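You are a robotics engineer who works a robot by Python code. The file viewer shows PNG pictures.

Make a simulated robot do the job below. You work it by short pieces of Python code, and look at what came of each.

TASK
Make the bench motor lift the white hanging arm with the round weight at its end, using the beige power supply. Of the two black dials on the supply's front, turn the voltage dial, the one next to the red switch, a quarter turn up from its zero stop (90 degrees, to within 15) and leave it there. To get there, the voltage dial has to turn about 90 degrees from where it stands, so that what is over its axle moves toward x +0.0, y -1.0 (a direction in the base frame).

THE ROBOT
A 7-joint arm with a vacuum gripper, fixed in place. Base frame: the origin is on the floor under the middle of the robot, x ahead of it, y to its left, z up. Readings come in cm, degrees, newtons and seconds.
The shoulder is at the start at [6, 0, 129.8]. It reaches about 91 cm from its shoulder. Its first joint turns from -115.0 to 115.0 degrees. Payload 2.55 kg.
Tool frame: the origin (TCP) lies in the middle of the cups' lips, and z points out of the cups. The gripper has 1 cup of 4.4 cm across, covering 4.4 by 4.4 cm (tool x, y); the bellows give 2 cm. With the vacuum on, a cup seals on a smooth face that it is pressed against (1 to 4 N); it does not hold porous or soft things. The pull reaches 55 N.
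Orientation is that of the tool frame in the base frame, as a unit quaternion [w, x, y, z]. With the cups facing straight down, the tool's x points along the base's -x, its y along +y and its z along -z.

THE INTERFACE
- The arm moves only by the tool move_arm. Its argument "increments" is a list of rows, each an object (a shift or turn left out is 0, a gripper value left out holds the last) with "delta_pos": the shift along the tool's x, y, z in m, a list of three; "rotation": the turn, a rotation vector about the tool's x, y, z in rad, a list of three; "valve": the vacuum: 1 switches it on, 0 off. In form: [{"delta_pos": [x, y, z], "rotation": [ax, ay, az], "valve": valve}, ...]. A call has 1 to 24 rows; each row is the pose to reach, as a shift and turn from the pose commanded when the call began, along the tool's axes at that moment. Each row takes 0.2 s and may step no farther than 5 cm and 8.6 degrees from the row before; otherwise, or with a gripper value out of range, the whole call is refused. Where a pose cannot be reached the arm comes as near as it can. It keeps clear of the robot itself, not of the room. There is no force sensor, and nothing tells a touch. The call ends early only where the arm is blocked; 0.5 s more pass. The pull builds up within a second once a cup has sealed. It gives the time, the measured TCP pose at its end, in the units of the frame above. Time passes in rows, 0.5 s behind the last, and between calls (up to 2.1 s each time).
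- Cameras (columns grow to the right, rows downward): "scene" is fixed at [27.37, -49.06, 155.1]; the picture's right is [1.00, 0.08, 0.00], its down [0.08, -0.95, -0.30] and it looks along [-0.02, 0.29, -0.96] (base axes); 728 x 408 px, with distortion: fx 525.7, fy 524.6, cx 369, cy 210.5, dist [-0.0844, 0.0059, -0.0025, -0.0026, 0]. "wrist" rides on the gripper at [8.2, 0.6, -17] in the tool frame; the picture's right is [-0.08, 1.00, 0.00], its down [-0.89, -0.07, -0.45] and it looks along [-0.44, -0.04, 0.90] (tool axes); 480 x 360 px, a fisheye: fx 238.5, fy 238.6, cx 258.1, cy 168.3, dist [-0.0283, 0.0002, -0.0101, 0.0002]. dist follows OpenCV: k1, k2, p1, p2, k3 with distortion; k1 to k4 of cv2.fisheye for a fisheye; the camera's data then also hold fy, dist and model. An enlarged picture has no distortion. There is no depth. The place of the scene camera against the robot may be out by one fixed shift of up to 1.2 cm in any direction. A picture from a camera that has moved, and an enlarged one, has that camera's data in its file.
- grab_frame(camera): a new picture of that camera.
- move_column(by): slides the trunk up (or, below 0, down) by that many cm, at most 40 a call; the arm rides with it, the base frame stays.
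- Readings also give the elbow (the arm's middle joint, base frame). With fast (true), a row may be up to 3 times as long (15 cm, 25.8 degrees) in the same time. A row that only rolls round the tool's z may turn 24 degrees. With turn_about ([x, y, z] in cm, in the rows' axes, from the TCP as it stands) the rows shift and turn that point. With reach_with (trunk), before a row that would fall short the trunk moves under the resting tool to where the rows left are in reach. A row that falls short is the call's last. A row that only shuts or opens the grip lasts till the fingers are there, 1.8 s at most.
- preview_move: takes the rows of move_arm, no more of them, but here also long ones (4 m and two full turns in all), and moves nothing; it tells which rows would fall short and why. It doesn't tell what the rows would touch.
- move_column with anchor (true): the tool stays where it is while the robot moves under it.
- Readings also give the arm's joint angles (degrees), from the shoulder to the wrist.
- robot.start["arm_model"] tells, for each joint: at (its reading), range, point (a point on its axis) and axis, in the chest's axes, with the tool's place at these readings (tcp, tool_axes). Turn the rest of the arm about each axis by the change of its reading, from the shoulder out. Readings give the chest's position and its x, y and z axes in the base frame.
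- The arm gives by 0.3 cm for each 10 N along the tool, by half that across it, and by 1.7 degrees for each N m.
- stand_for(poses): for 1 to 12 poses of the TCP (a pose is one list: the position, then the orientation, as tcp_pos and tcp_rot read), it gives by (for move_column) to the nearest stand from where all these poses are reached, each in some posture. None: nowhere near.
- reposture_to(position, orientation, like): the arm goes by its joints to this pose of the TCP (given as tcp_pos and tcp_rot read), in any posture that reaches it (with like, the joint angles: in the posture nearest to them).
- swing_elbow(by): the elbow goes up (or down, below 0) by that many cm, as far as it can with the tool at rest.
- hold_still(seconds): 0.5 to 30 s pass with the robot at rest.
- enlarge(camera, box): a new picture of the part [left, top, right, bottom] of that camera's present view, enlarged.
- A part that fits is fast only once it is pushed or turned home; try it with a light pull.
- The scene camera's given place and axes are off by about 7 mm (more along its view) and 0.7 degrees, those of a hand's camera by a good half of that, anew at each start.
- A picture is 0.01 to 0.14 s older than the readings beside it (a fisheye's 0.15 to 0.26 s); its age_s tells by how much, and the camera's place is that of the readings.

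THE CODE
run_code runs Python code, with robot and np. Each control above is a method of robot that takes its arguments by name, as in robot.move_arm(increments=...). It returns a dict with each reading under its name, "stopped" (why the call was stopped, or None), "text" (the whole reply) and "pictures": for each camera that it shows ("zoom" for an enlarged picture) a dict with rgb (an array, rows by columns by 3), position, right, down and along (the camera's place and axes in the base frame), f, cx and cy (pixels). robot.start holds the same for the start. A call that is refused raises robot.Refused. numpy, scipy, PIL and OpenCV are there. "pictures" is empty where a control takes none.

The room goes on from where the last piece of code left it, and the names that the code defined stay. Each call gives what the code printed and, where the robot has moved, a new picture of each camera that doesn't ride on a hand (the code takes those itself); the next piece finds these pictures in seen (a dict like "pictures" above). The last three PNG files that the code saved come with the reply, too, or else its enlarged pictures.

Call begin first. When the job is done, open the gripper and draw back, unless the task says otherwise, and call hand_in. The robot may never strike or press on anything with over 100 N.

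Request:
begin()

```text
The code runs in /workdir/runs/start0.
time: 0.0
tcp_pos: [12.96, -35.62, 97.26]
tcp_rot: [0.0, 0.0, 1.0, 0.0]
joint angles: [78.9, 16.3, 37.0, 100.6, 0.0, 26.1, -78.9]
elbow: [9.52, -18.92, 151.54]
trunk travel left (down, up): [-85.0, 14.0]
chest position: [-0.04, -0.05, 129.81]
chest axes: [[1.0, -0.0004, 0.0004], [0.0004, 1.0, 0.0004], [-0.0004, -0.0004, 1.0]]
at 0 s; pictures: scene
```

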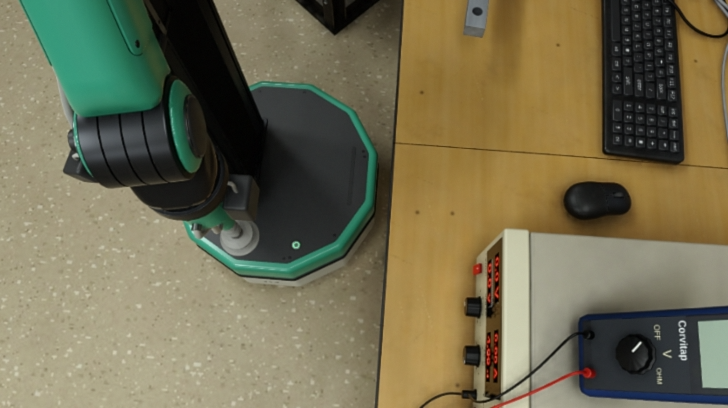

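```python
print({k:v for k,v in robot.start.items() if k not in('pictures',)})
from PIL import Image
r=robot.grab_frame(camera='wrist')
p=r['pictures']['wrist']
print({k:v for k,v in p.items() if k!='rgb'})
Image.fromarray(p['rgb']).resize((960,720),Image.LANCZOS).save('w.png')
r=robot.enlarge(camera='scene',box=[420,220,600,408])
print(r['text'])
p=r['pictures']['zoom']
print({k:v for k,v in p.items() if k!='rgb'},p['rgb'].shape)
Image.fromarray(p['rgb']).save('z.png')
print({k:v for k,v in robot.start['pictures']['scene'].items() if k!='rgb'})
```

```text
{'stopped': None, 'text': 'time: 0.0\ntcp_pos: [12.96, -35.62, 97.26]\ntcp_rot: [0.0, 0.0, 1.0, 0.0]\njoint angles: [78.9, 16.3, 37.0, 100.6, 0.0, 26.1, -78.9]\nelbow: [9.52, -18.92, 151.54]\ntrunk travel left (down, up): [-85.0, 14.0]\nchest position: [-0.04, -0.05, 129.81]\nchest axes: [[1.0, -0.0004, 0.0004], [0.0004, 1.0, 0.0004], [-0.0004, -0.0004, 1.0]]', 'time': 0.0, 'tcp_pos': [12.96, -35.62, 97.26], 'tcp_rot': [0.0, 0.0, 1.0, 0.0], 'joint angles': [78.9, 16.3, 37.0, 100.6, 0.0, 26.1, -78.9], 'elbow': [9.52, -18.92, 151.54], 'trunk travel left (down, up)': [-85.0, 14.0], 'chest position': [-0.04, -0.05, 129.81], 'chest axes': [[1.0, -0.0004, 0.0004], [0.0004, 1.0, 0.0004], [-0.0004, -0.0004, 1.0]], 'arm_model': {'at': [78.88, 16.31, 37.02, 100.56, -0.01, 26.12, -78.85], 'range': [[-112.0, 112.0], [-18.0, 155.0], [-26.0, 95.0], [2.0, 147.0], [-164.0, 164.0], [-115.0, 55.0], [-172.0, 172.0]], 'point': [[6.05, 0.05, -9.98], [6.05, 0.05, 0.02], [6.91, -4.27, 15.08], [9.75, -18.71, 21.58], [11.23, -26.23, 14.07], [13.04, -35.53, -5.24], [13.04, -35.53, -12.24]], 'axis': [[-0.0004, -0.0004, -1.0], [0.9812, 0.1928, -0.0005], [0.9812, 0.1928, -0.0005], [0.9812, 0.1928, -0.0005], [0.0845, -0.4322, -0.8978], [0.9812, 0.1929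, -0.0005], [-0.0005, -0.0003, -1.0]], 'slides': [False, False, False, False, False, False, False], 'tcp': [13.03, -35.53, -32.54], 'tool_axes': [[-1.0, 0.0004, 0.0005], [0.0004, 1.0, -0.0003], [-0.0005, -0.0003, -1.0]]}}
{'position': array([  4.64, -35.09, 114.2 ]), 'right': array([ 7.990e-02,  9.968e-01, -3.000e-04]), 'down': array([ 0.8925, -0.0714,  0.4454]), 'along': array([ 0.4439, -0.0359, -0.8953]), 'f': 238.5, 'cx': 258.1, 'cy': 168.3, 'fy': 238.6, 'dist': array([-0.0283,  0.0002, -0.0101,  0.0002]), 'model': 'fisheye', 'age_s': 0.199}
2.09 times; it has an f, cx and cy of its own
{'position': array([ 27.37, -49.06, 155.1 ]), 'right': array([0.9965, 0.0833, 0.    ]), 'down': array([ 0.0796, -0.9521, -0.2953]), 'along': array([-0.0246,  0.2943, -0.9554]), 'f': 1096.9, 'cx': 60.6, 'cy': -20.0, 'age_s': 0.044} (409, 728, 3)
{'position': array([ 27.37, -49.06, 155.1 ]), 'right': array([0.9965, 0.0833, 0.    ]), 'down': array([ 0.0796, -0.9521, -0.2953]), 'along': array([-0.0246,  0.2943, -0.9554]), 'f': 525.7, 'cx': 369.0, 'cy': 210.5, 'fy': 524.6, 'dist': array([-0.0844,  0.0059, -0.0025, -0.0026,  0.    ]), 'model': 'radial', 'age_s': 0.044}
at 0 s; pictures: w.png, z.png
```

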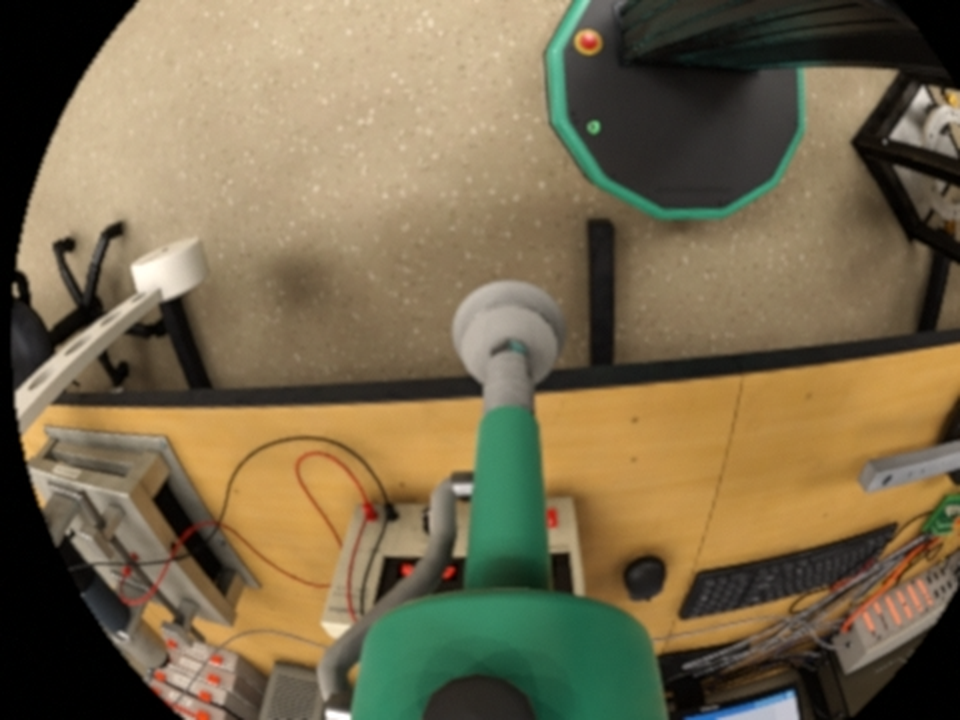

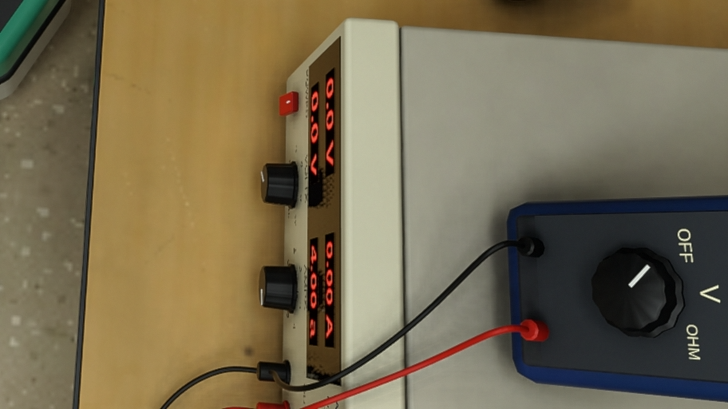

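```python
r=robot.enlarge(camera='scene',box=[420,250,530,340])
p=r['pictures']['zoom'];Z1=p
print({k:v for k,v in p.items() if k!='rgb'},p['rgb'].shape)
Image.fromarray(p['rgb']).save('z.png')
r=robot.enlarge(camera='wrist',box=[140,220,310,340])
p=r['pictures']['zoom']
print({k:v for k,v in p.items() if k!='rgb'},p['rgb'].shape)
Image.fromarray(p['rgb']).save('z2.png')
r=robot.enlarge(camera='wrist',box=[0,90,150,340])
p=r['pictures']['zoom']
print({k:v for k,v in p.items() if k!='rgb'},p['rgb'].shape)
Image.fromarray(p['rgb']).save('z3.png')
```

```text
{'position': array([ 27.37, -49.06, 155.1 ]), 'right': array([0.9965, 0.0833, 0.    ]), 'down': array([ 0.0796, -0.9521, -0.2953]), 'along': array([-0.0246,  0.2943, -0.9554]), 'f': 2324.4, 'cx': -111.5, 'cy': -175.6, 'age_s': 0.044} (409, 728, 3)
{'position': array([  4.64, -35.09, 114.2 ]), 'right': array([ 7.990e-02,  9.968e-01, -3.000e-04]), 'down': array([ 0.8925, -0.0714,  0.4454]), 'along': array([ 0.4439, -0.0359, -0.8953]), 'f': 484.5, 'cx': 344.9, 'cy': -64.7, 'age_s': 0.199} (480, 480, 3)
{'position': array([  4.64, -35.09, 114.2 ]), 'right': array([ 7.990e-02,  9.968e-01, -3.000e-04]), 'down': array([ 0.8925, -0.0714,  0.4454]), 'along': array([ 0.4439, -0.0359, -0.8953]), 'f': 111.9, 'cx': 239.8, 'cy': 239.8, 'age_s': 0.199} (480, 480, 3)
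at 0 s; pictures: z.png, z2.png, z3.png
```

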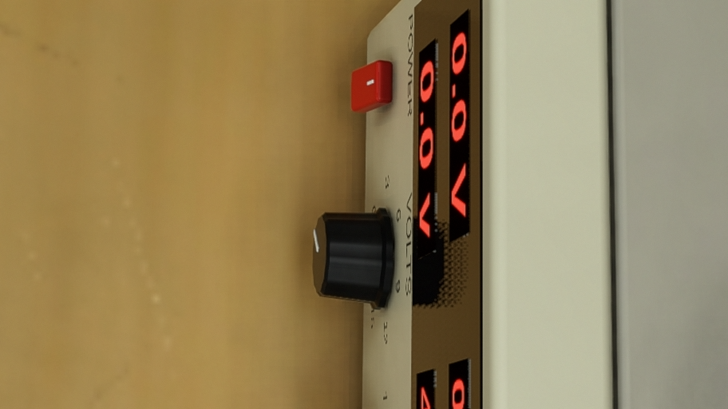

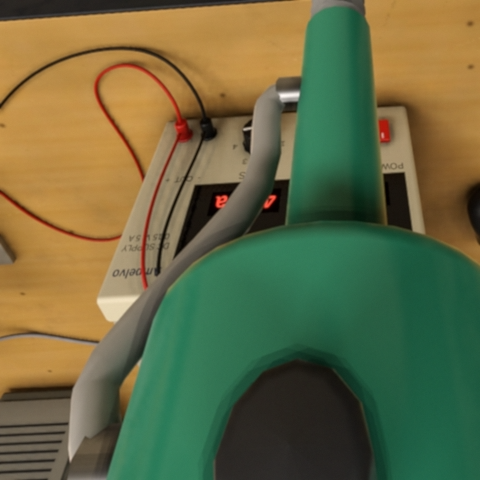

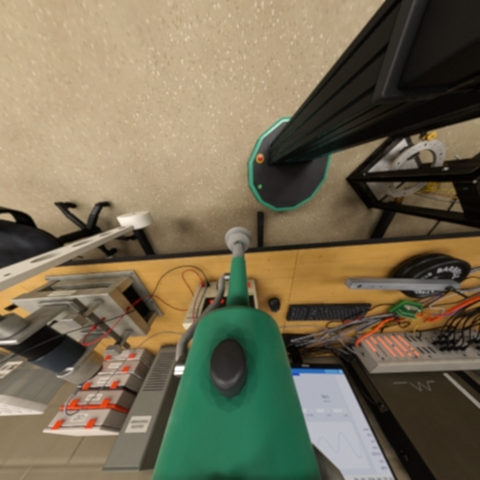

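```python
import cv2
from scipy.spatial.transform import Rotation as Rot
def ray(p,u,v):
    f=p['f'];fy=p.get('fy',f)
    K=np.array([[f,0,p['cx']],[0,fy,p['cy']],[0,0,1.]])
    pt=np.array([[[u,v]]],float)
    m=p.get('model')
    if m=='fisheye': x,y=cv2.fisheye.undistortPoints(pt,K,np.array(p['dist'],float))[0,0]
    elif m=='radial': x,y=cv2.undistortPoints(pt,K,np.array(p['dist'],float))[0,0]
    else: x,y=(u-p['cx'])/f,(v-p['cy'])/fy
    d=x*np.array(p['right'])+y*np.array(p['down'])+np.array(p['along'])
    return np.array(p['position'],float),d/np.linalg.norm(d)
def proj(p,X):
    X=np.atleast_2d(X)-np.array(p['position'])
    c=np.stack([X@np.array(p['right']),X@np.array(p['down']),X@np.array(p['along'])],1)
    f=p['f'];fy=p.get('fy',f)
    K=np.array([[f,0,p['cx']],[0,fy,p['cy']],[0,0,1.]])
    m=p.get('model')
    if m=='fisheye': return cv2.fisheye.projectPoints(c[None],np.zeros(3),np.zeros(3),K,np.array(p['dist'],float))[0][0]
    d=np.array(p['dist'],float) if m=='radial' else np.zeros(5)
    return cv2.projectPoints(c,np.zeros(3),np.zeros(3),K,d)[0][:,0]
def tri(rays):
    A=np.zeros((3,3));b=np.zeros(3)
    for o,d in rays:
        M=np.eye(3)-np.outer(d,d);A+=M;b+=M@o
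    X=np.linalg.solve(A,b)
    return X.round(2),[round(float(np.linalg.norm(np.cross(X-o,d))),2) for o,d in rays]
def onpl(r,ax,val):
    o,d=r; return (o+d*(val-o[ax])/d[ax]).round(2)
S=robot.start['pictures']['scene']
W0=robot.grab_frame(camera='wrist')['pictures']['wrist']
print('switch',tri([ray(S,478,269),ray(W0,276,259)]))
print('black term',tri([ray(S,468,395),ray(W0,195.5,256)]))
print('mouse',tri([ray(S,597,200),ray(W0,322,288)]))
print('table seam',tri([ray(S,395,143),ray(W0,371,187.5)]))
print('spot',tri([ray(S,418,212),ray(W0,317.5,210)]))
print('spot',tri([ray(S,452,213),ray(W0,317,229.5)]))
print('top corner',tri([ray(S,505,230),ray(W0,292,296)]))
for z in [80,90,100]: print(onpl(ray(W0,85,133),2,z))
```

```text
switch (array([ 41.6 , -34.14,  81.61]), [0.3, 0.3])
black term (array([ 41.04, -51.29,  80.55]), [0.08, 0.08])
mouse (array([ 61.18, -21.23,  77.4 ]), [0.77, 0.77])
table seam (array([ 28.67, -14.27,  77.83]), [0.62, 0.62])
spot (array([ 32.89, -25.28,  77.61]), [0.45, 0.45])
spot (array([ 38.16, -24.99,  77.49]), [0.48, 0.48])
top corner (array([ 43.19, -31.16,  90.29]), [0.86, 0.86])
[ 11.73 -67.94  80.  ]
[  9.66 -58.34  90.  ]
[  7.58 -48.73 100.  ]
at 0 s; pictures: none, as the robot has not moved
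```

```python
state={'r':robot.start}
def q2R(q): return Rot.from_quat([q[1],q[2],q[3],q[0]])
def R2q(R):
    x,y,z,w=R.as_quat(); return [float(w),float(x),float(y),float(z)]
cmd={'p':np.array(robot.start['tcp_pos'],float),'R':q2R(robot.start['tcp_rot'])}
def rows_to(p,R,step=3.0,ast=6.0,valve=None,n=None):
    p0,R0=cmd['p'],cmd['R']
    dp=R0.inv().apply(np.array(p,float)-p0)/100
    rv=(R0.inv()*R).as_rotvec()
    if n is None: n=int(max(1,np.ceil(np.linalg.norm(dp)*100/step),np.ceil(np.degrees(np.linalg.norm(rv))/ast)))
    rows=[]
    for i in range(1,n+1):
        row={'delta_pos':(dp*i/n).tolist(),'rotation':(rv*i/n).tolist()}
        if valve is not None: row['valve']=valve
        rows.append(row)
    return rows
def show(r):
    print(r['time'],r['tcp_pos'],r['tcp_rot'],r['joint angles'],'elbow',r['elbow'],'stopped',r['stopped'])
def go(p,R=None,**k):
    R=cmd['R'] if R is None else R
    rows=rows_to(p,R,**k)
    assert len(rows)<=24,len(rows)
    r=robot.move_arm(increments=rows)
    state['r']=r; show(r)
    if r['stopped']:
        print(r['text'])
        cmd['p']=np.array(r['tcp_pos'],float);cmd['R']=q2R(r['tcp_rot'])
    else:
        cmd['p']=np.array(p,float);cmd['R']=R
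    return r
def wr(name='w.png',s=2):
    p=robot.grab_frame(camera='wrist')['pictures']['wrist']
    Image.fromarray(p['rgb']).resize((480*s,360*s),Image.LANCZOS).save(name); return p
def zoom(cam,box,name='z.png',s=1):
    p=robot.enlarge(camera=cam,box=[int(b) for b in box])['pictures']['zoom']
    im=Image.fromarray(p['rgb'])
    if s!=1: im=im.resize((im.width*s,im.height*s),Image.LANCZOS)
    im.save(name); return p
r=go([22,-33,107])
print(r['text'])
W1=wr()
```

```text
1.6 [21.82, -33.09, 106.65] [-0.001, 0.0, 1.0, 0.0] [64.2, 5.8, 30.2, 104.1, -0.1, 40.0, -64.1] elbow [11.98, -12.16, 156.04] stopped None
time: 1.6
tcp_pos: [21.82, -33.09, 106.65]
tcp_rot: [-0.001, 0.0, 1.0, 0.0]
joint angles: [64.2, 5.8, 30.2, 104.1, -0.1, 40.0, -64.1]
elbow: [11.98, -12.16, 156.04]
joints allow a turn about the tool's z of: [230.0, -100.0]
trunk travel left (down, up): [-85.0, 14.0]
chest position: [0.0, -0.01, 129.81]
chest axes: [[1.0, 0.0, 0.0001], [0.0, 1.0, 0.0001], [-0.0001, -0.0001, 1.0]]
at 2 s; pictures: scene, w.png
```

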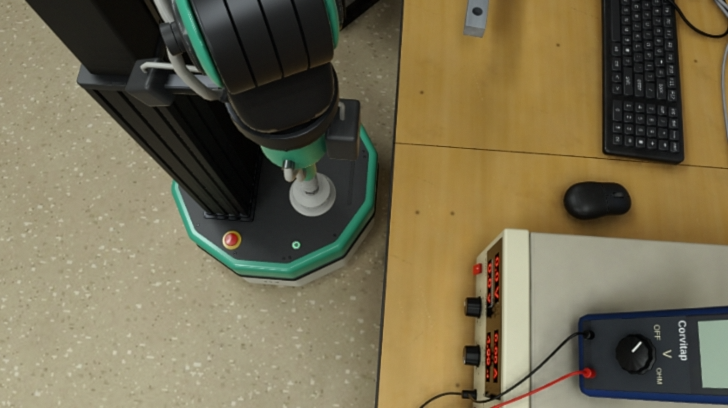

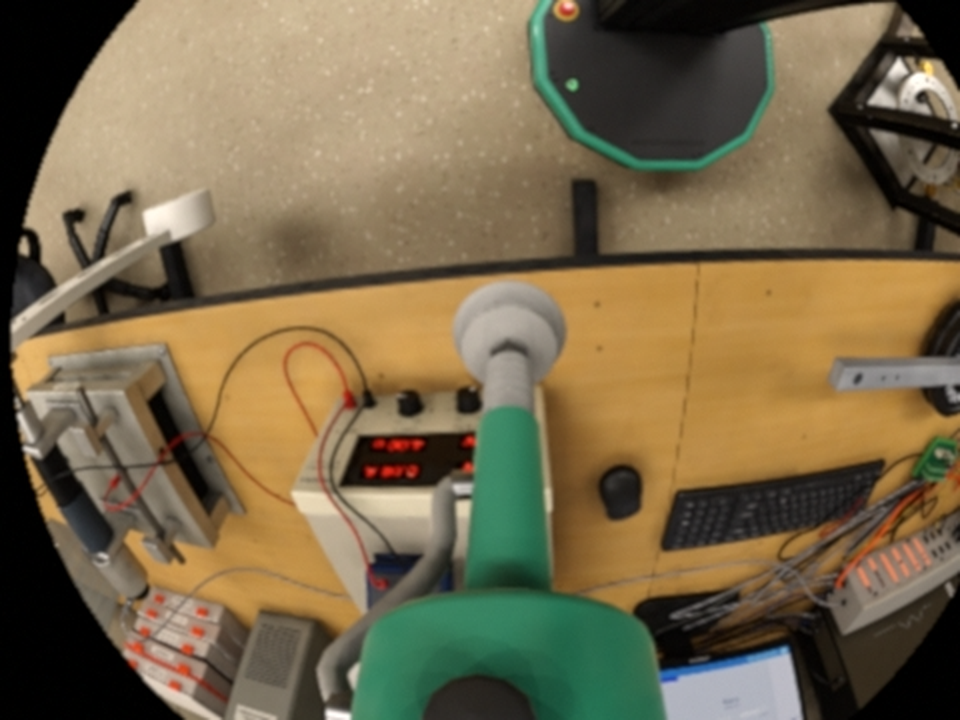

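```python
print('weight',tri([ray(W0,85,133),ray(W1,90,107)]))
print('weight',tri([ray(W0,99,119),ray(W1,103.5,95)]))
print('dial V',tri([ray(S,470,307),ray(W1,234.5,199)]))
print('dial A',tri([ray(S,469,355),ray(W1,204.5,201)]))
print('spot',tri([ray(S,418,212),ray(W0,317.5,210),ray(W1,298.5,152)]),tri([ray(W0,317.5,210),ray(W1,298.5,152)]))
print('spot',tri([ray(S,452,213),ray(W0,317,229.5),ray(W1,299.5,174.3)]))
Rup=Rot.from_matrix(np.array([[0,0,1],[0,-1,0],[1,0,0]]).T)  # cols x,y,z
print(Rup.as_matrix())
def Rroll(a): return Rup*Rot.from_euler('z',a,degrees=True)
for a in [-135,-90,-45,0,45,90,135,180]:
    print(a,robot.stand_for(poses=[[38,-40,81]+R2q(Rroll(a)),[25,-40,85]+R2q(Rroll(a))])['text'])
```

```text
weight (array([  19.87, -105.31,   40.94]), [0.13, 0.13])
weight (array([  16.79, -101.62,   33.71]), [0.11, 0.11])
dial V (array([ 40.38, -39.59,  83.3 ]), [0.04, 0.04])
dial A (array([ 40.48, -46.  ,  83.32]), [0.03, 0.03])
spot (array([ 32.97, -25.46,  77.87]), [0.55, 0.44, 0.39]) (array([ 34.19, -25.31,  75.75]), [0.05, 0.05])
spot (array([ 38.22, -25.22,  77.84]), [0.59, 0.49, 0.48])
[[ 0.  0.  1.]
 [ 0. -1.  0.]
 [ 1.  0.  0.]]
-135 by: -20.0
-90 by: -20.0
-45 by: -20.0
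0 by: -20.0
45 by: -20.0
90 by: -20.0
135 by: -20.0
180 by: -20.0
at 2 s; pictures: scene
```

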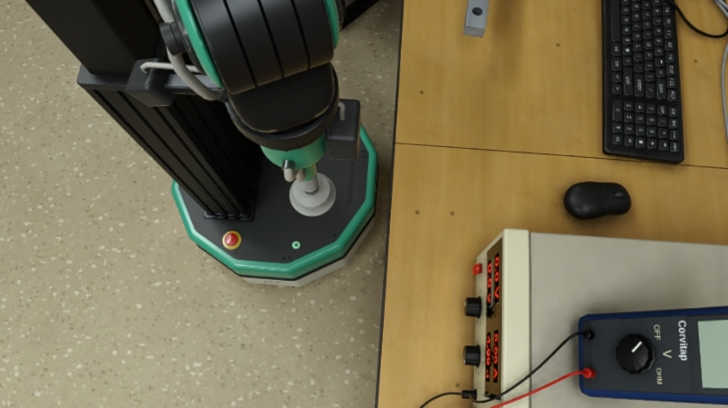

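```python
AM=robot.start['arm_model']
from scipy.optimize import least_squares
def fk(q,cz):
    R=Rot.identity();t=np.zeros(3);pts=[]
    for i in range(7):
        P=np.array(AM['point'][i]);ax=np.array(AM['axis'][i]);ax=ax/np.linalg.norm(ax)
        pts.append(R.apply(P)+t)
        Ri=Rot.from_rotvec(ax*np.radians(q[i]-AM['at'][i]))
        t=t+R.apply(P-Ri.apply(P));R=R*Ri
    off=np.array([0,0,cz])
    return R.apply(AM['tcp'])+t+off,R*Rot.from_matrix(np.array(AM['tool_axes']).T),np.array(pts)+off
print(fk(state['r']['joint angles'],129.81)[0])
lo,hi=np.array(AM['range']).T
def ik(p,R,cz,q0):
    def f(q):
        a,b,_=fk(q,cz); return np.r_[a-p,30*(R.inv()*b).as_rotvec(),0.001*(q-q0)]
    s=least_squares(f,np.clip(q0,lo+3,hi-3),bounds=(lo+2,hi-2))
    return s.x,np.linalg.norm(s.fun[:6])
q0=np.array(state['r']['joint angles'])
for cz in [129.8,115,105,95]:
  for a in [-90,0,90]:
    for seed in [[80,30,30,90,90,-80,0],[80,30,30,90,-90,-80,0]]:
        q,e=ik(np.array([39.5,-39.6,82.5]),Rroll(a),cz,np.array(seed,float))
        if e<0.3: print(cz,a,q.round(0),round(e,2),fk(q,cz)[2][[3,5]].round(0).tolist())
```

```text
[ 21.98527603 -32.99647617 106.76308627]
129.8 -90 [ 81. 121.   1.  36. -82. -87. 112.] 0.0 [[10.0, -25.0, 110.0], [12.0, -40.0, 82.0]]
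129.8 -90 [ 81. 121.   2.  36. -82. -87. 112.] 0.0 [[10.0, -25.0, 110.0], [12.0, -40.0, 82.0]]
129.8 0 [  81.  117.   14.   23.  -82.  -86. -155.] 0.0 [[10.0, -23.0, 109.0], [12.0, -40.0, 83.0]]
129.8 90 [ 81. 119.   8.  30. -82. -87. -67.] 0.0 [[10.0, -24.0, 110.0], [12.0, -40.0, 83.0]]
129.8 90 [ 81. 118.   9.  29. -82. -86. -67.] 0.0 [[10.0, -24.0, 110.0], [12.0, -40.0, 83.0]]
115 -90 [ 81.  77.  21.  71. -81. -88. 101.] 0.0 [[11.0, -30.0, 113.0], [12.0, -40.0, 82.0]]
115 -90 [ 81.  77.  21.  70. -81. -88. 101.] 0.0 [[11.0, -30.0, 113.0], [12.0, -40.0, 82.0]]
115 0 [  81.   66.   49.   47.  -82.  -87. -162.] 0.0 [[10.0, -27.0, 112.0], [12.0, -40.0, 83.0]]
115 90 [ 81.  71.  36.  59. -81. -88. -76.] 0.0 [[10.0, -28.0, 112.0], [12.0, -40.0, 83.0]]
115 90 [ 81.  70.  37.  58. -81. -88. -76.] 0.0 [[10.0, -28.0, 112.0], [12.0, -40.0, 83.0]]
105 -90 [ 81.  57.  24.  86. -81. -88. 103.] 0.0 [[11.0, -29.0, 112.0], [12.0, -40.0, 82.0]]
105 -90 [ 81.  57.  24.  85. -81. -88. 103.] 0.0 [[11.0, -29.0, 112.0], [12.0, -40.0, 82.0]]
105 0 [  81.   42.   56.   61.  -82.  -87. -159.] 0.0 [[10.0, -25.0, 111.0], [12.0, -40.0, 83.0]]
105 90 [ 81.  49.  41.  73. -82. -87. -73.] 0.0 [[10.0, -27.0, 112.0], [12.0, -40.0, 83.0]]
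105 90 [ 81.  48.  42.  72. -82. -87. -73.] 0.0 [[10.0, -27.0, 112.0], [12.0, -40.0, 83.0]]
95 -90 [ 81.  41.  22.  97. -82. -87. 110.] 0.0 [[10.0, -25.0, 111.0], [12.0, -40.0, 82.0]]
95 -90 [ 81.  40.  23.  96. -82. -87. 110.] 0.0 [[10.0, -25.0, 111.0], [12.0, -40.0, 82.0]]
95 0 [  81.   23.   56.   73.  -82.  -86. -153.] 0.0 [[9.0, -22.0, 109.0], [12.0, -40.0, 83.0]]
95 90 [ 81.  31.  40.  85. -82. -87. -67.] 0.0 [[10.0, -24.0, 110.0], [12.0, -40.0, 83.0]]
95 90 [ 81.  31.  41.  84. -82. -86. -66.] 0.0 [[10.0, -24.0, 110.0], [12.0, -40.0, 83.0]]
at 2 s; pictures: none, as the robot has not moved
```

```python
r=robot.move_column(by=-12,anchor=True);print(r['text'])
rows=rows_to([30,-39.6,101],Rroll(110))
print(len(rows))
print(robot.preview_move(increments=rows)['text'])
```

```text
time: 3.6
tcp_pos: [21.96, -33.08, 106.79]
tcp_rot: [0.001, 0.001, 1.0, 0.0]
joint angles: [64.4, -2.6, 25.6, 101.8, 0.0, 55.2, -64.3]
elbow: [9.85, -7.91, 149.05]
out of reach, approached as far as the arm can: row 1
trunk travel left (down, up): [-75.2, 23.8]
chest position: [0.01, 0.04, 120.51]
chest axes: [[1.0, 0.0, 0.0002], [0.0, 1.0, 0.0], [-0.0002, 0.0, 1.0]]
19
would fall short: row 10, 11, 12, 13, 14, 15, 16, 17, 18, 19 (row 10: joint 2, 7 at its end (1 is at the shoulder); short by 0.5 cm and 5.0 degrees; another posture of the arm reaches the last pose; with reach_with the robot looks for a place from which the rows are in reach)
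at 4 s; pictures: scene
```

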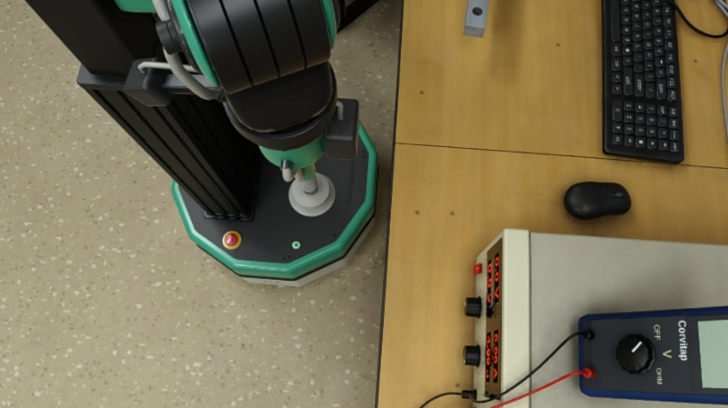

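```python
state['r']=r
q0=np.array(r['joint angles']);cz=120.5
pt=np.array([30,-39.6,100.])
q,e=ik(pt,Rroll(90),cz,np.array([90,40,30,90,-90,-85,-70.]))
print(q.round(1),e)
for s in np.linspace(0,1,11):
    a,b,P=fk(q0+(q-q0)*s,cz);print(a.round(1),b.apply([0,0,1]).round(2),P[3].round(0),P[5].round(0))
qlike=q
```

```text
[ 94.8  49.7  31.3  83.7 -94.7 -91.3 -74.8] 5.580173518585299e-05
[ 21.9 -33.1 106.8] [-0. -0. -1.] [ 10.  -8. 149.] [ 22. -33. 134.]
[ 20.  -41.2 104.6] [-0.03 -0.22 -0.98] [ 10. -10. 148.] [ 21. -35. 131.]
[ 19.1 -48.4 103.1] [-0.01 -0.41 -0.91] [ 11. -13. 147.] [ 19. -37. 128.]
[ 19.4 -54.  102.1] [ 0.07 -0.55 -0.83] [ 11. -16. 145.] [ 18. -39. 125.]
[ 20.9 -57.8 101.1] [ 0.19 -0.64 -0.74] [ 10. -18. 144.] [ 16. -40. 121.]
[ 23.3 -59.5 100.1] [ 0.35 -0.67 -0.66] [ 10. -20. 142.] [ 14. -41. 118.]
[ 26.1 -58.9  98.9] [ 0.54 -0.63 -0.57] [  9. -22. 140.] [ 11. -42. 114.]
[ 28.7 -56.1  98. ] [ 0.71 -0.52 -0.47] [  8. -24. 137.] [  9. -42. 111.]
[ 30.5 -51.6  97.7] [ 0.86 -0.37 -0.35] [  7. -26. 135.] [  7. -42. 107.]
[ 31.1 -45.8  98.3] [ 0.96 -0.18 -0.19] [  5. -27. 132.] [  5. -41. 104.]
[ 30.  -39.6 100. ] [ 1. -0. -0.] [  4. -28. 130.] [  3. -40. 100.]
at 4 s; pictures: none, as the robot has not moved
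```

```python
print('rig corner',onpl(ray(W1,82,172),2,77),onpl(ray(W1,122,256),2,77))
r=robot.reposture_to(position=pt.tolist(),orientation=R2q(Rroll(90)),like=qlike.tolist());print(r['text'])
cmd['p']=pt.copy();cmd['R']=Rroll(90);state['r']=r
W2=wr()
```

```text
rig corner [ 34.1  -83.84  77.  ] [ 66.53 -83.56  77.  ]
time: 9.4
tcp_pos: [30.02, -39.58, 100.03]
tcp_rot: [0.5, -0.498, 0.503, -0.499]
joint angles: [94.6, 49.5, 25.1, 90.5, -94.3, -91.0, -75.1]
elbow: [3.52, -27.97, 129.61]
trunk travel left (down, up): [-75.7, 23.3]
chest position: [-0.08, -0.25, 118.8]
chest axes: [[1.0, 0.0, 0.0007], [0.0, 1.0, 0.0008], [-0.0007, -0.0008, 1.0]]
at 9 s; pictures: scene, w.png
```

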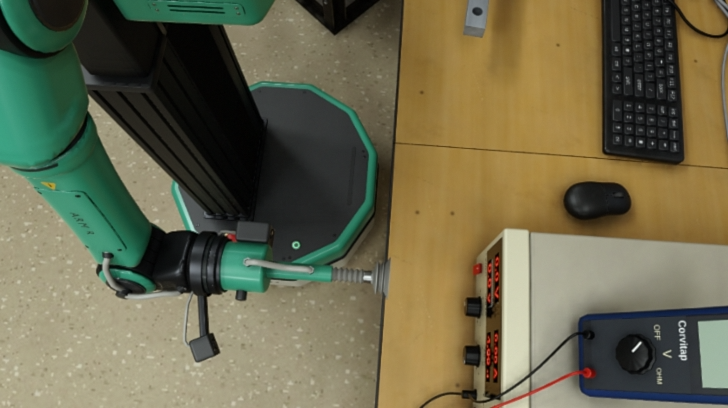

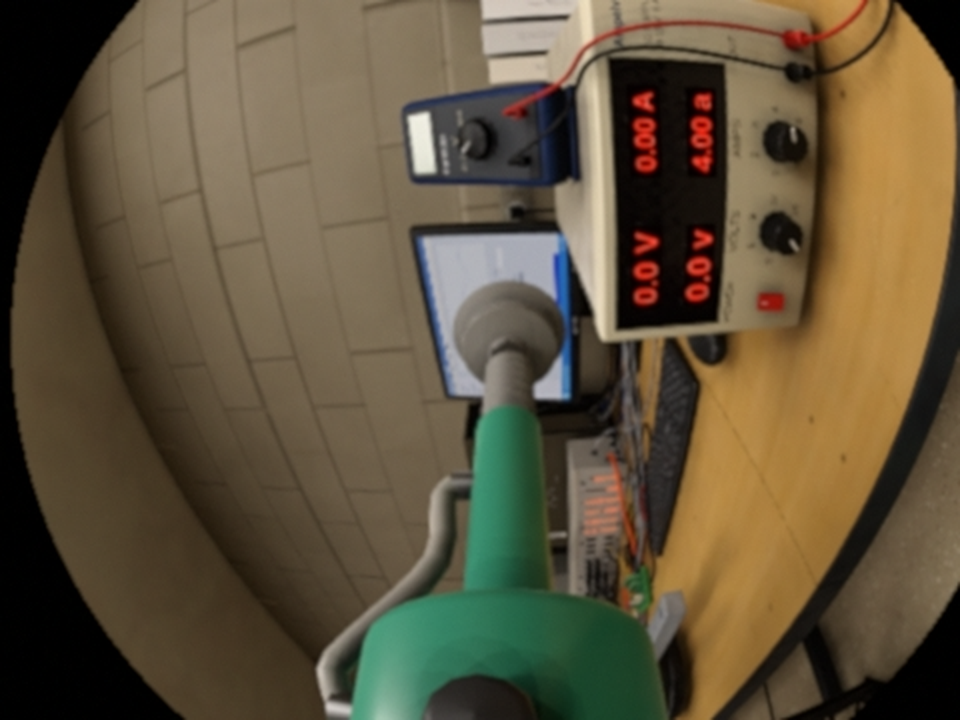

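```python
ZA=zoom('wrist',[350,75,430,155],'z.png',2)
ZS=zoom('scene',[170,200,400,370],'z2.png')
r=go([30,-37.5,88])
ZB=zoom('wrist',[290,70,370,150],'z3.png',2)
W3=wr()
```

```text
10.9 [29.97, -37.68, 87.79] [0.501, -0.498, 0.501, -0.5] [95.0, 70.5, 27.0, 74.6, -94.9, -90.9, -82.0] elbow [3.5, -29.63, 118.44] stopped None
at 11 s; pictures: scene, z2.png, z3.png, w.png
```

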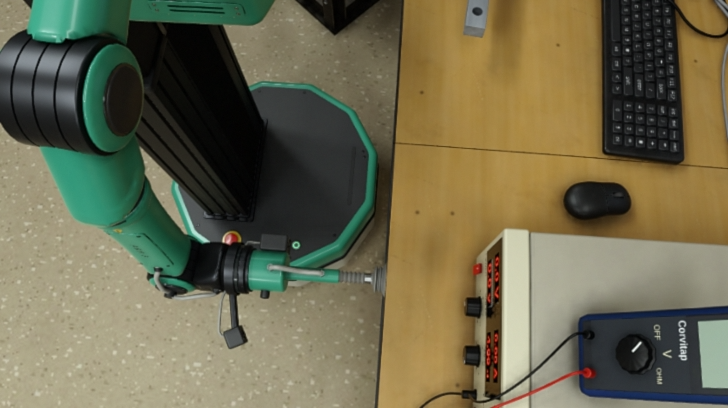

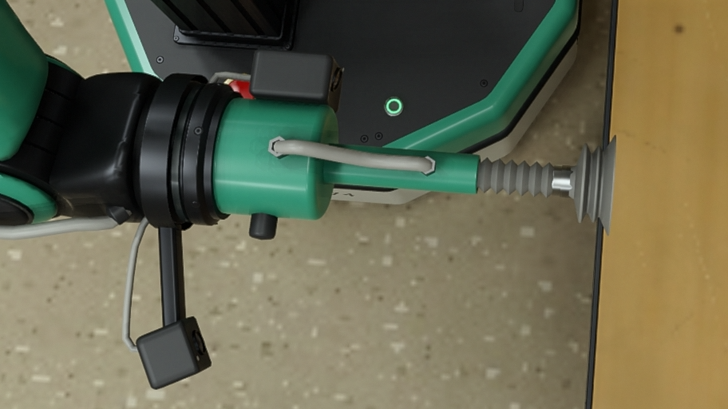

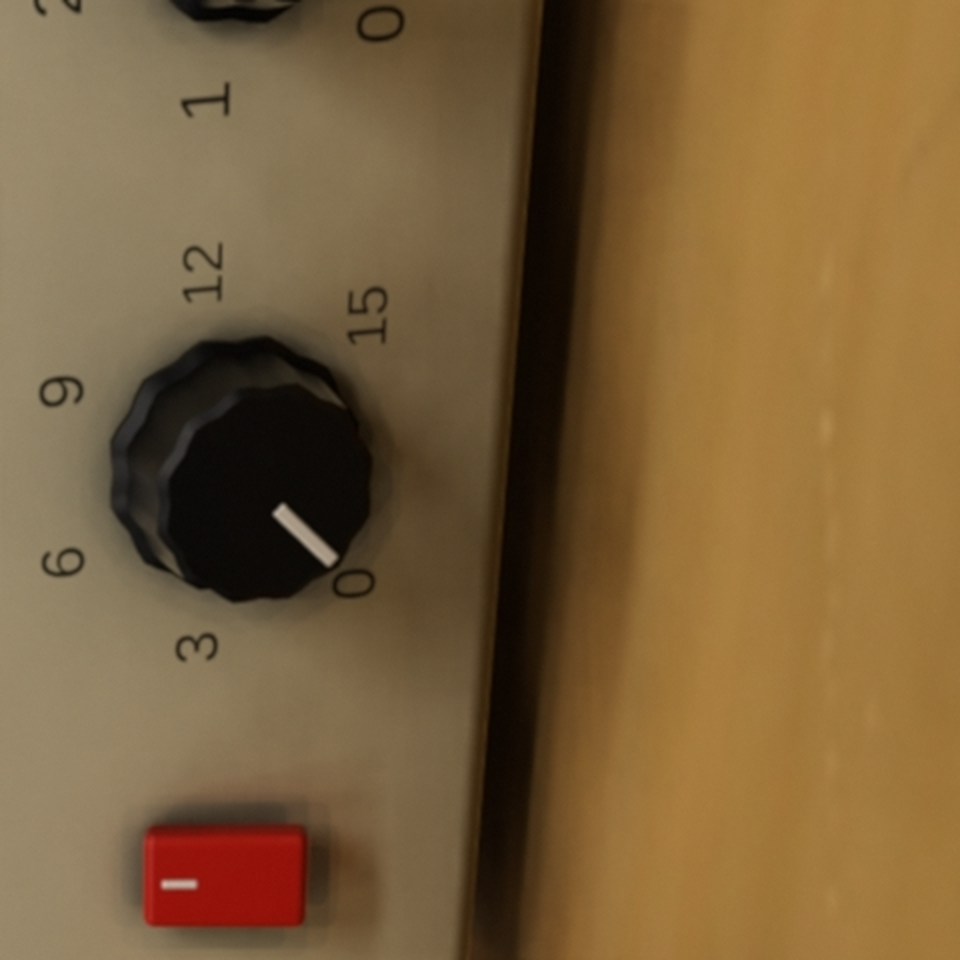

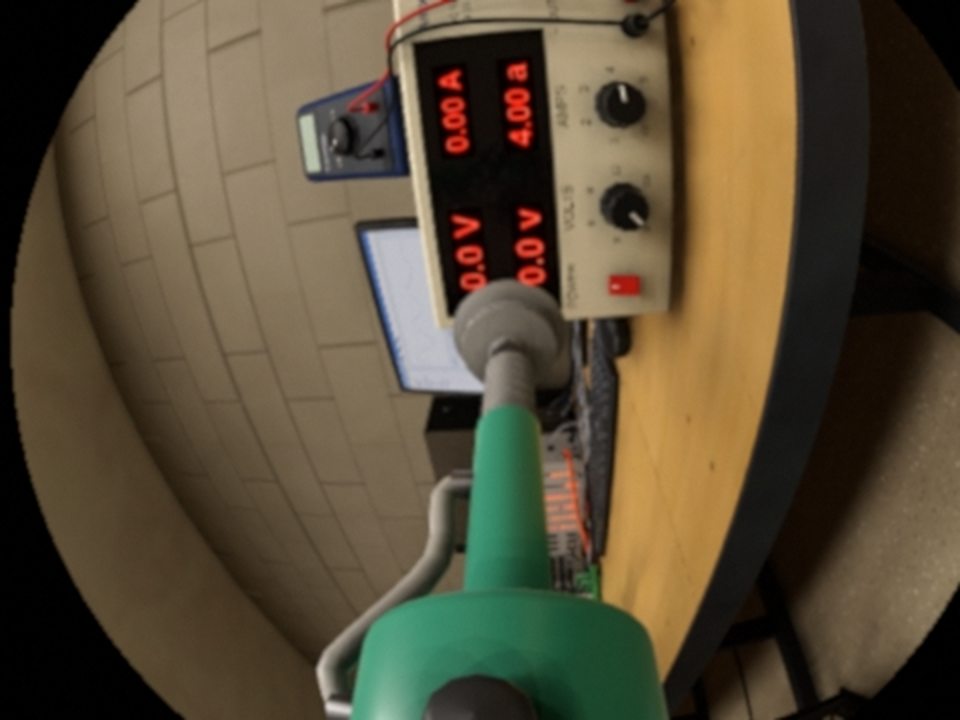

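View /workdir/runs/start0/z.png

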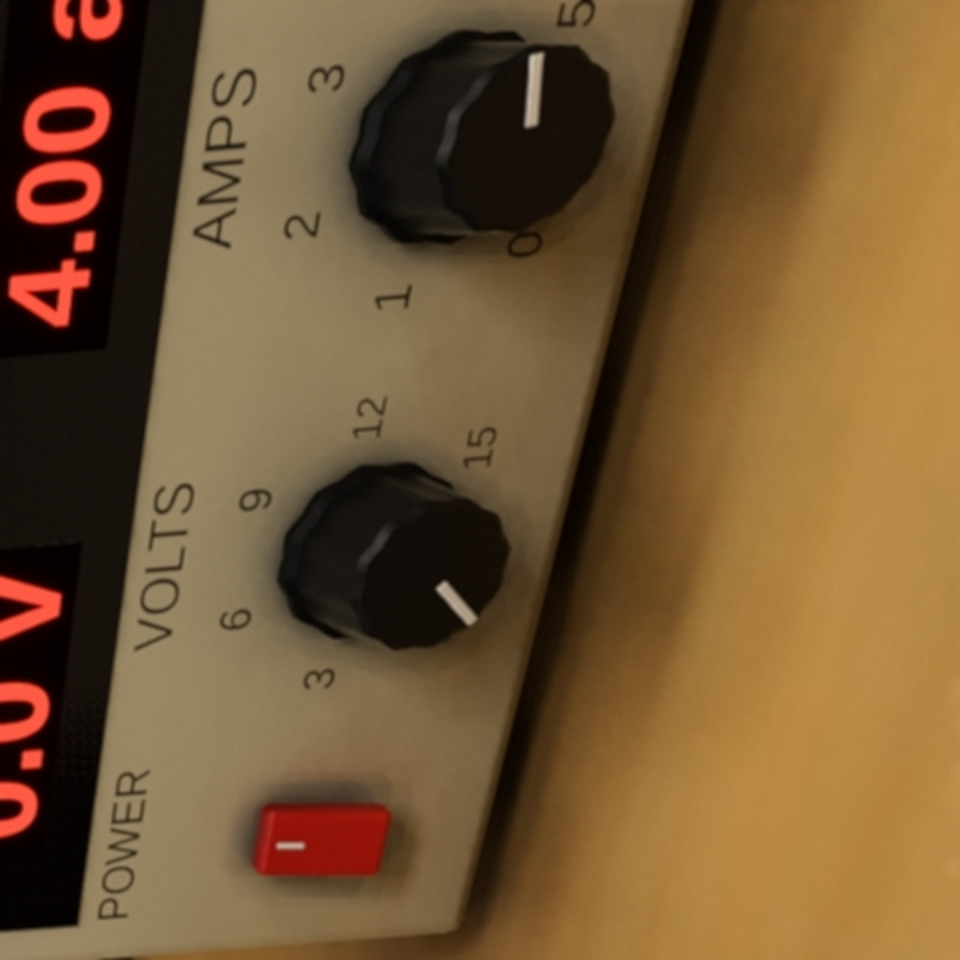

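```python
def h(u): return (u+0.5)/2-0.5
def rz(p,u,v): return ray(p,h(u),h(v))
print('ptr in',tri([rz(ZA,441,585),rz(ZB,278,509)]))
print('ptr out',tri([rz(ZA,473,622),rz(ZB,333,563)]))
print('face c',tri([rz(ZA,433,573),rz(ZB,266,495)]))
for n,a,b in [('3',(319,678),(197,647)),('6',(236,620),(63,562)),('9',(255,500),(61,391)),('12',(371,417),(203,272)),('15',(480,447),(367,316)),('A1',(393,297),(206,100)),('A0',(525,244),(381,24)),('sw',(290,846),(179,885))]:
    print(n,tri([rz(ZA,*a),rz(ZB,*b)]))
for u,v in [(162,495),(373,470),(280,384),(245,602)]: print(onpl(rz(ZB,u,v),0,39.9))
print({k:v for k,v in ZB.items() if k!='rgb'})
```

```text
ptr in (array([ 41.95, -39.51,  80.47]), [0.02, 0.02])
ptr out (array([ 41.97, -38.78,  79.76]), [0.01, 0.01])
face c (array([ 42.02, -39.69,  80.61]), [0.01, 0.01])
3 (array([ 44.08, -37.26,  81.02]), [0.01, 0.01])
6 (array([ 43.94, -38.58,  82.85]), [0.03, 0.03])
9 (array([ 43.94, -40.79,  82.86]), [0.03, 0.03])
12 (array([ 43.91, -42.1 ,  81.06]), [0.04, 0.04])
15 (array([ 44.04, -41.38,  78.94]), [0.03, 0.03])
A1 (array([ 43.93, -44.08,  81.06]), [0.05, 0.05])
A0 (array([ 43.98, -44.75,  78.95]), [0.05, 0.05])
sw (array([ 43.46, -34.07,  81.34]), [0.0, 0.0])
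[ 39.9  -40.25  82.27]
[ 39.9  -40.34  79.87]
[ 39.9  -41.38  80.96]
[ 39.9  -38.94  81.29]
{'position': array([ 12.88, -46.03,  87.11]), 'right': array([ 0.0052,  0.0819, -0.9966]), 'down': array([-0.447 ,  0.8917,  0.071 ]), 'along': array([0.8945, 0.4451, 0.0413]), 'f': 1157.6, 'cx': -156.6, 'cy': 564.3, 'age_s': 0.21}
at 11 s; pictures: none, as the robot has not moved
```

```python
views=[]
def cap(name):
    r=robot.hold_still(seconds=0.5)
    W=robot.grab_frame(camera='wrist')['pictures']['wrist']
    u,v=proj(W,np.array([42.,-39.7,80.6]))[0]
    Z=zoom('wrist',[u-40,v-40,u+40,v+40],name,1)
    views.append((r,W,Z)); return Z
ims=[]
for p,a in [([30,-37.5,88],90),([30,-35,86],150),([30,-39.7,86],200),([30,-44,86],30),([30,-44,84],0),([30,-37,83],60)]:
    go(p,Rroll(a),ast=8)
    ims.append(cap('t.png')['rgb'])
Image.fromarray(np.vstack([np.hstack(ims[:3]),np.hstack(ims[3:])])).save('m.png')
```

```text
11.2 [29.96, -37.67, 87.81] [0.501, -0.499, 0.501, -0.499] [95.0, 70.3, 27.0, 74.8, -94.9, -90.8, -82.1] elbow [3.63, -29.79, 118.71] stopped None
13.6 [29.95, -35.06, 86.11] [0.684, -0.179, 0.683, -0.183] [95.3, 74.1, 24.3, 79.2, -95.0, -90.3, -27.3] elbow [3.37, -29.99, 117.46] stopped None
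15.9 [30.08, -39.63, 86.16] [0.696, 0.125, 0.696, 0.125] [94.7, 79.3, 16.3, 74.4, -94.6, -90.7, 30.1] elbow [3.59, -30.59, 116.78] stopped None
21.2 [30.14, -43.99, 86.04] [-0.183, 0.683, -0.182, 0.683] [94.2, 77.6, 26.1, 55.9, -94.1, -91.5, -129.9] elbow [3.56, -29.47, 114.48] stopped None
22.9 [30.04, -43.95, 84.05] [0.002, 0.706, 0.0, 0.708] [94.2, 80.8, 28.8, 49.2, -93.7, -91.5, -159.0] elbow [4.1, -28.77, 112.19] stopped None
25.4 [30.01, -37.0, 82.9] [-0.354, 0.612, -0.354, 0.612] [95.0, 76.6, 31.3, 64.3, -94.9, -90.6, -112.2] elbow [3.47, -28.95, 113.82] stopped None
at 26 s; pictures: scene, t.png, m.png
```

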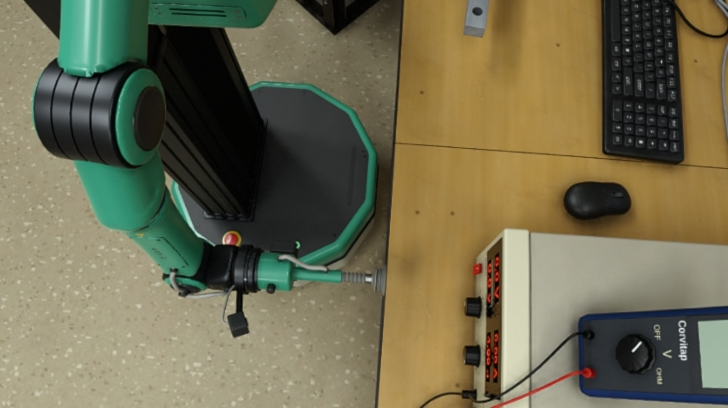

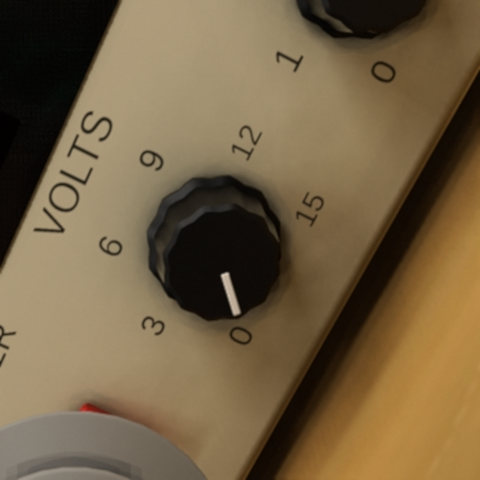

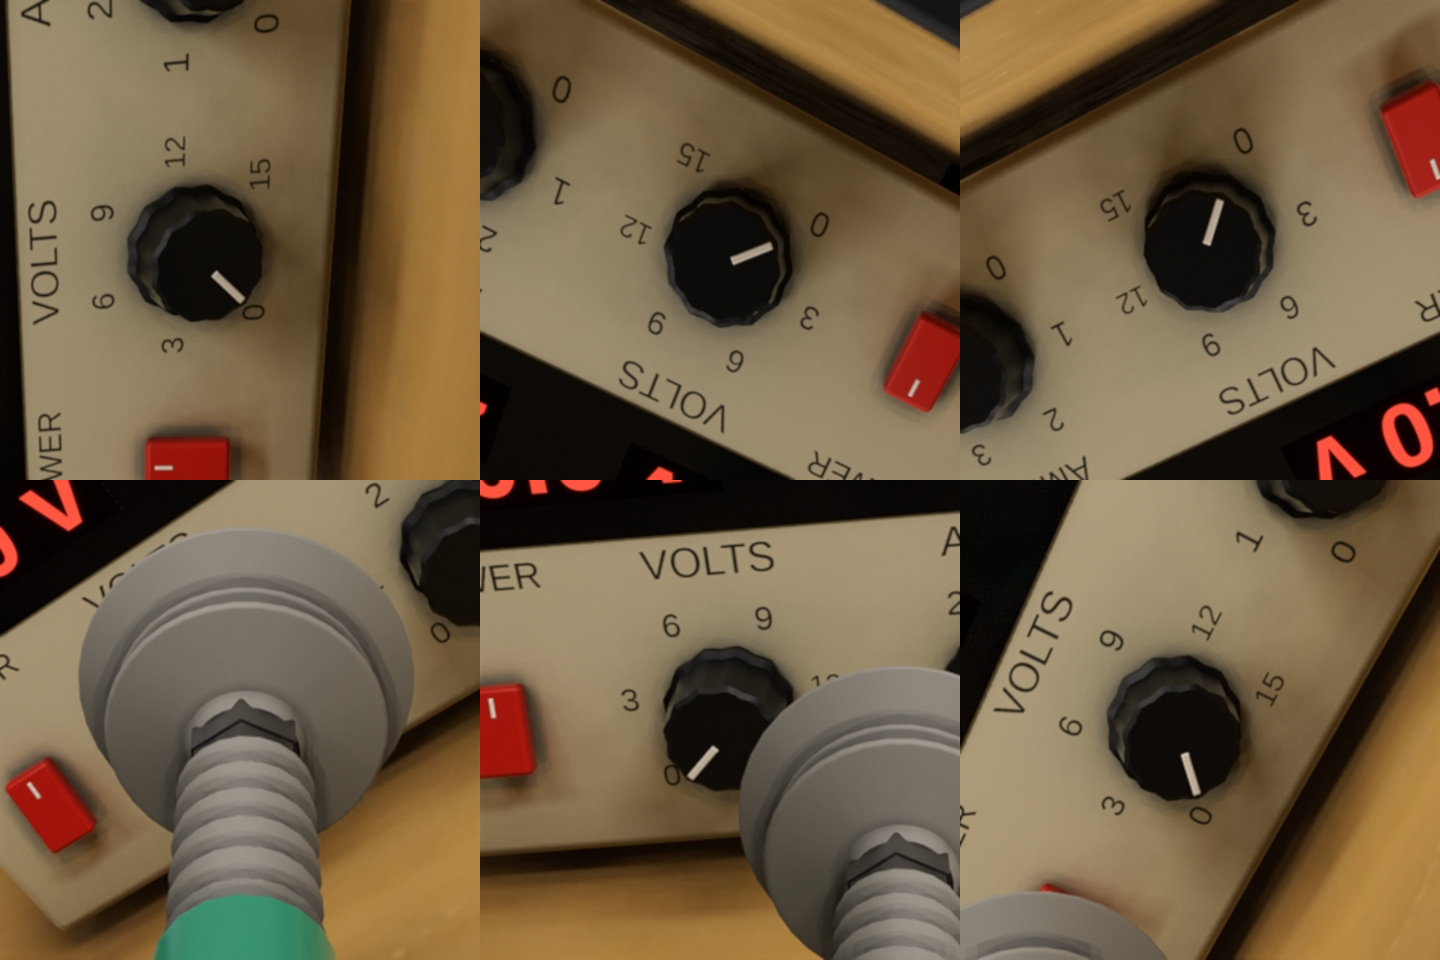

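```python
obs=[]
def add(Z,d,ox=0,oy=0,s=False):
    for k,(u,v) in d.items():
        obs.append((Z,k,np.array([h(u),h(v)]) if s else np.array([u-ox,v-oy],float)))
V=[v[2] for v in views]
add(V[0],{'pi':(214,274),'po':(243,301),'3':(173,345),'6':(103,301),'9':(103,213),'12':(175,152),'15':(260,174),'A1':(176,63),'A0':(266,23),'sw':(163,467)})
add(V[1],{'pi':(731,261),'po':(772,246),'3':(809,318),'6':(735,361),'9':(656,323),'12':(635,230),'15':(693,157),'0':(820,224),'A1':(561,192),'A0':(562,90),'sw':(914,388)},480)
add(V[2],{'pi':(1207,245),'po':(1220,200),'3':(1306,214),'6':(1289,307),'9':(1211,345),'12':(1132,300),'15':(1115,206),'0':(1243,141),'A1':(1062,334),'A0':(996,268),'sw':(1435,169)},960)
add(V[3],{'sw':(33,790),'A0':(440,633)},0,480)
add(V[4],{'pi':(716,748),'po':(690,778),'3':(630,700),'6':(671,626),'9':(763,618),'sw':(492,708)},480,480)
add(V[5],{'pi':(1185,753),'po':(1197,795),'3':(1113,805),'6':(1070,726),'9':(1111,640),'12':(1206,622),'15':(1270,689),'0':(1201,816),'A1':(1249,540),'A0':(1343,552)},960,480)
add(ZA,{'pi':(441,585),'po':(473,622),'3':(319,678),'6':(236,620),'9':(255,500),'12':(371,417),'15':(480,447),'A1':(393,297),'A0':(525,244),'sw':(290,846)},s=True)
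names=sorted({o[1] for o in obs})
X0={n:tri([ray(Z,*uv) for Z,k,uv in obs if k==n])[0] for n in names}
def corr(p,d):
    M=np.array([p['right'],p['down'],p['along']]).T
    M2=M@Rot.from_rotvec(d[3:6]).as_matrix()
    q=dict(p);q['position']=np.array(p['position'])+M@d[:3];q['right'],q['down'],q['along']=M2.T
    return q
r3=views[3][0];P3=np.array(r3['tcp_pos']);R3=q2R(r3['tcp_rot'])
cupuv=[(79,198),(414,200),(247,48),(128,90),(365,90)][:3]
def res(x,usecup=True):
    d=x[:6];X=dict(zip(names,x[6:].reshape(-1,3)))
    o=[(proj(corr(Z,d),X[k])[0]-uv)/2 for Z,k,uv in obs]
    o=np.concatenate(o+[d[:3]/0.3,d[3:]/np.radians(0.4)])
    if usecup:
        c=[]
        for uv in cupuv:
            oo,dd=ray(corr(V[3],d),*uv);oo=R3.inv().apply(oo-P3);dd=R3.inv().apply(dd)
            Q=oo-dd*oo[2]/dd[2];c.append((np.hypot(*Q[:2])-2.2)/0.05)
        o=np.r_[o,c]
    return o
for uc in (False,True):
    s=least_squares(res,np.r_[np.zeros(6),np.concatenate([X0[n] for n in names])],args=(uc,))
    D=s.x[:6];XX=dict(zip(names,s.x[6:].reshape(-1,3)))
    print(D[:3].round(2),np.degrees(D[3:]).round(2),np.sqrt(np.mean(s.fun**2))*2, res(s.x)[-3:]*0.05)
    for n in names: print(n,XX[n].round(2))
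for Z,uv in [(V[0],(209,268)),(V[1],(724-480,264)),(V[2],(1205-960,254)),(V[5],(1183-960,744-480))]:
    print(onpl(ray(corr(Z,D),*uv),0,XX['pi'][0]))
c=lambda p:corr(p,D)
print('spots',tri([ray(c(W0),317.5,210),ray(c(W1),298.5,152),ray(c(W2),421.5,229),ray(c(W3),356,233)]))
```

```text
[ 0.46  0.13 -0.06] [-0.01 -0.26  0.17] 2.4007731125328218 [-0.12603821  0.34841861 -0.14685526]
0 [ 44.12 -37.81  78.75]
12 [ 43.87 -41.96  80.84]
15 [ 43.93 -41.26  78.75]
3 [ 43.84 -37.17  80.84]
6 [ 43.79 -38.48  82.62]
9 [ 43.76 -40.68  82.62]
A0 [ 43.87 -44.63  78.76]
A1 [ 43.88 -43.94  80.83]
pi [ 41.66 -39.44  80.31]
po [ 41.68 -38.71  79.6 ]
sw [ 43.23 -34.01  81.15]
[ 0.16 -0.08  0.34] [-0.09  0.24  0.35] 2.5273950375346645 [-0.05784393  0.15068338 -0.00908467]
0 [ 44.37 -37.82  78.78]
12 [ 44.17 -41.94  80.87]
15 [ 44.19 -41.25  78.78]
3 [ 44.13 -37.19  80.86]
6 [ 44.1  -38.49  82.64]
9 [ 44.08 -40.68  82.64]
A0 [ 44.17 -44.6   78.79]
A1 [ 44.19 -43.92  80.85]
pi [ 41.96 -39.44  80.34]
po [ 41.97 -38.72  79.63]
sw [ 43.56 -34.04  81.17]
[ 41.96 -39.62  80.56]
[ 41.96 -39.56  80.48]
[ 41.96 -39.49  80.48]
[ 41.96 -39.6   80.52]
spots (array([ 34.14, -25.14,  76.3 ]), [0.28, 0.07, 0.35, 0.12])
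at 26 s; pictures: none, as the robot has not moved
```

```python
C=np.array([41.8,-39.57,80.5])
go([32,C[1],C[2]+0.5],Rroll(72),step=2)
go([39.8,C[1],C[2]],Rroll(72),step=1.5)
r=robot.hold_still(seconds=0.5);show(r)
Zs0=zoom('scene',[400,255,520,345],'z.png')
zoom('scene',[260,240,520,390],'z2.png')
W=wr()
```

```text
27.1 [31.94, -39.67, 81.15] [-0.415, 0.573, -0.416, 0.571] [91.7, 84.1, 25.9, 57.4, -91.7, -90.3, -95.4] elbow [4.97, -29.11, 111.1] stopped None
28.8 [39.85, -39.42, 80.54] [-0.415, 0.573, -0.417, 0.571] [80.5, 85.8, 25.4, 55.2, -80.7, -87.6, -94.6] elbow [10.86, -28.92, 110.26] stopped None
29.3 [39.84, -39.43, 80.55] [-0.414, 0.573, -0.417, 0.572] [80.5, 85.8, 25.4, 55.2, -80.7, -87.6, -94.6] elbow [10.86, -28.92, 110.26] stopped None
at 29 s; pictures: scene, z.png, z2.png, w.png
```

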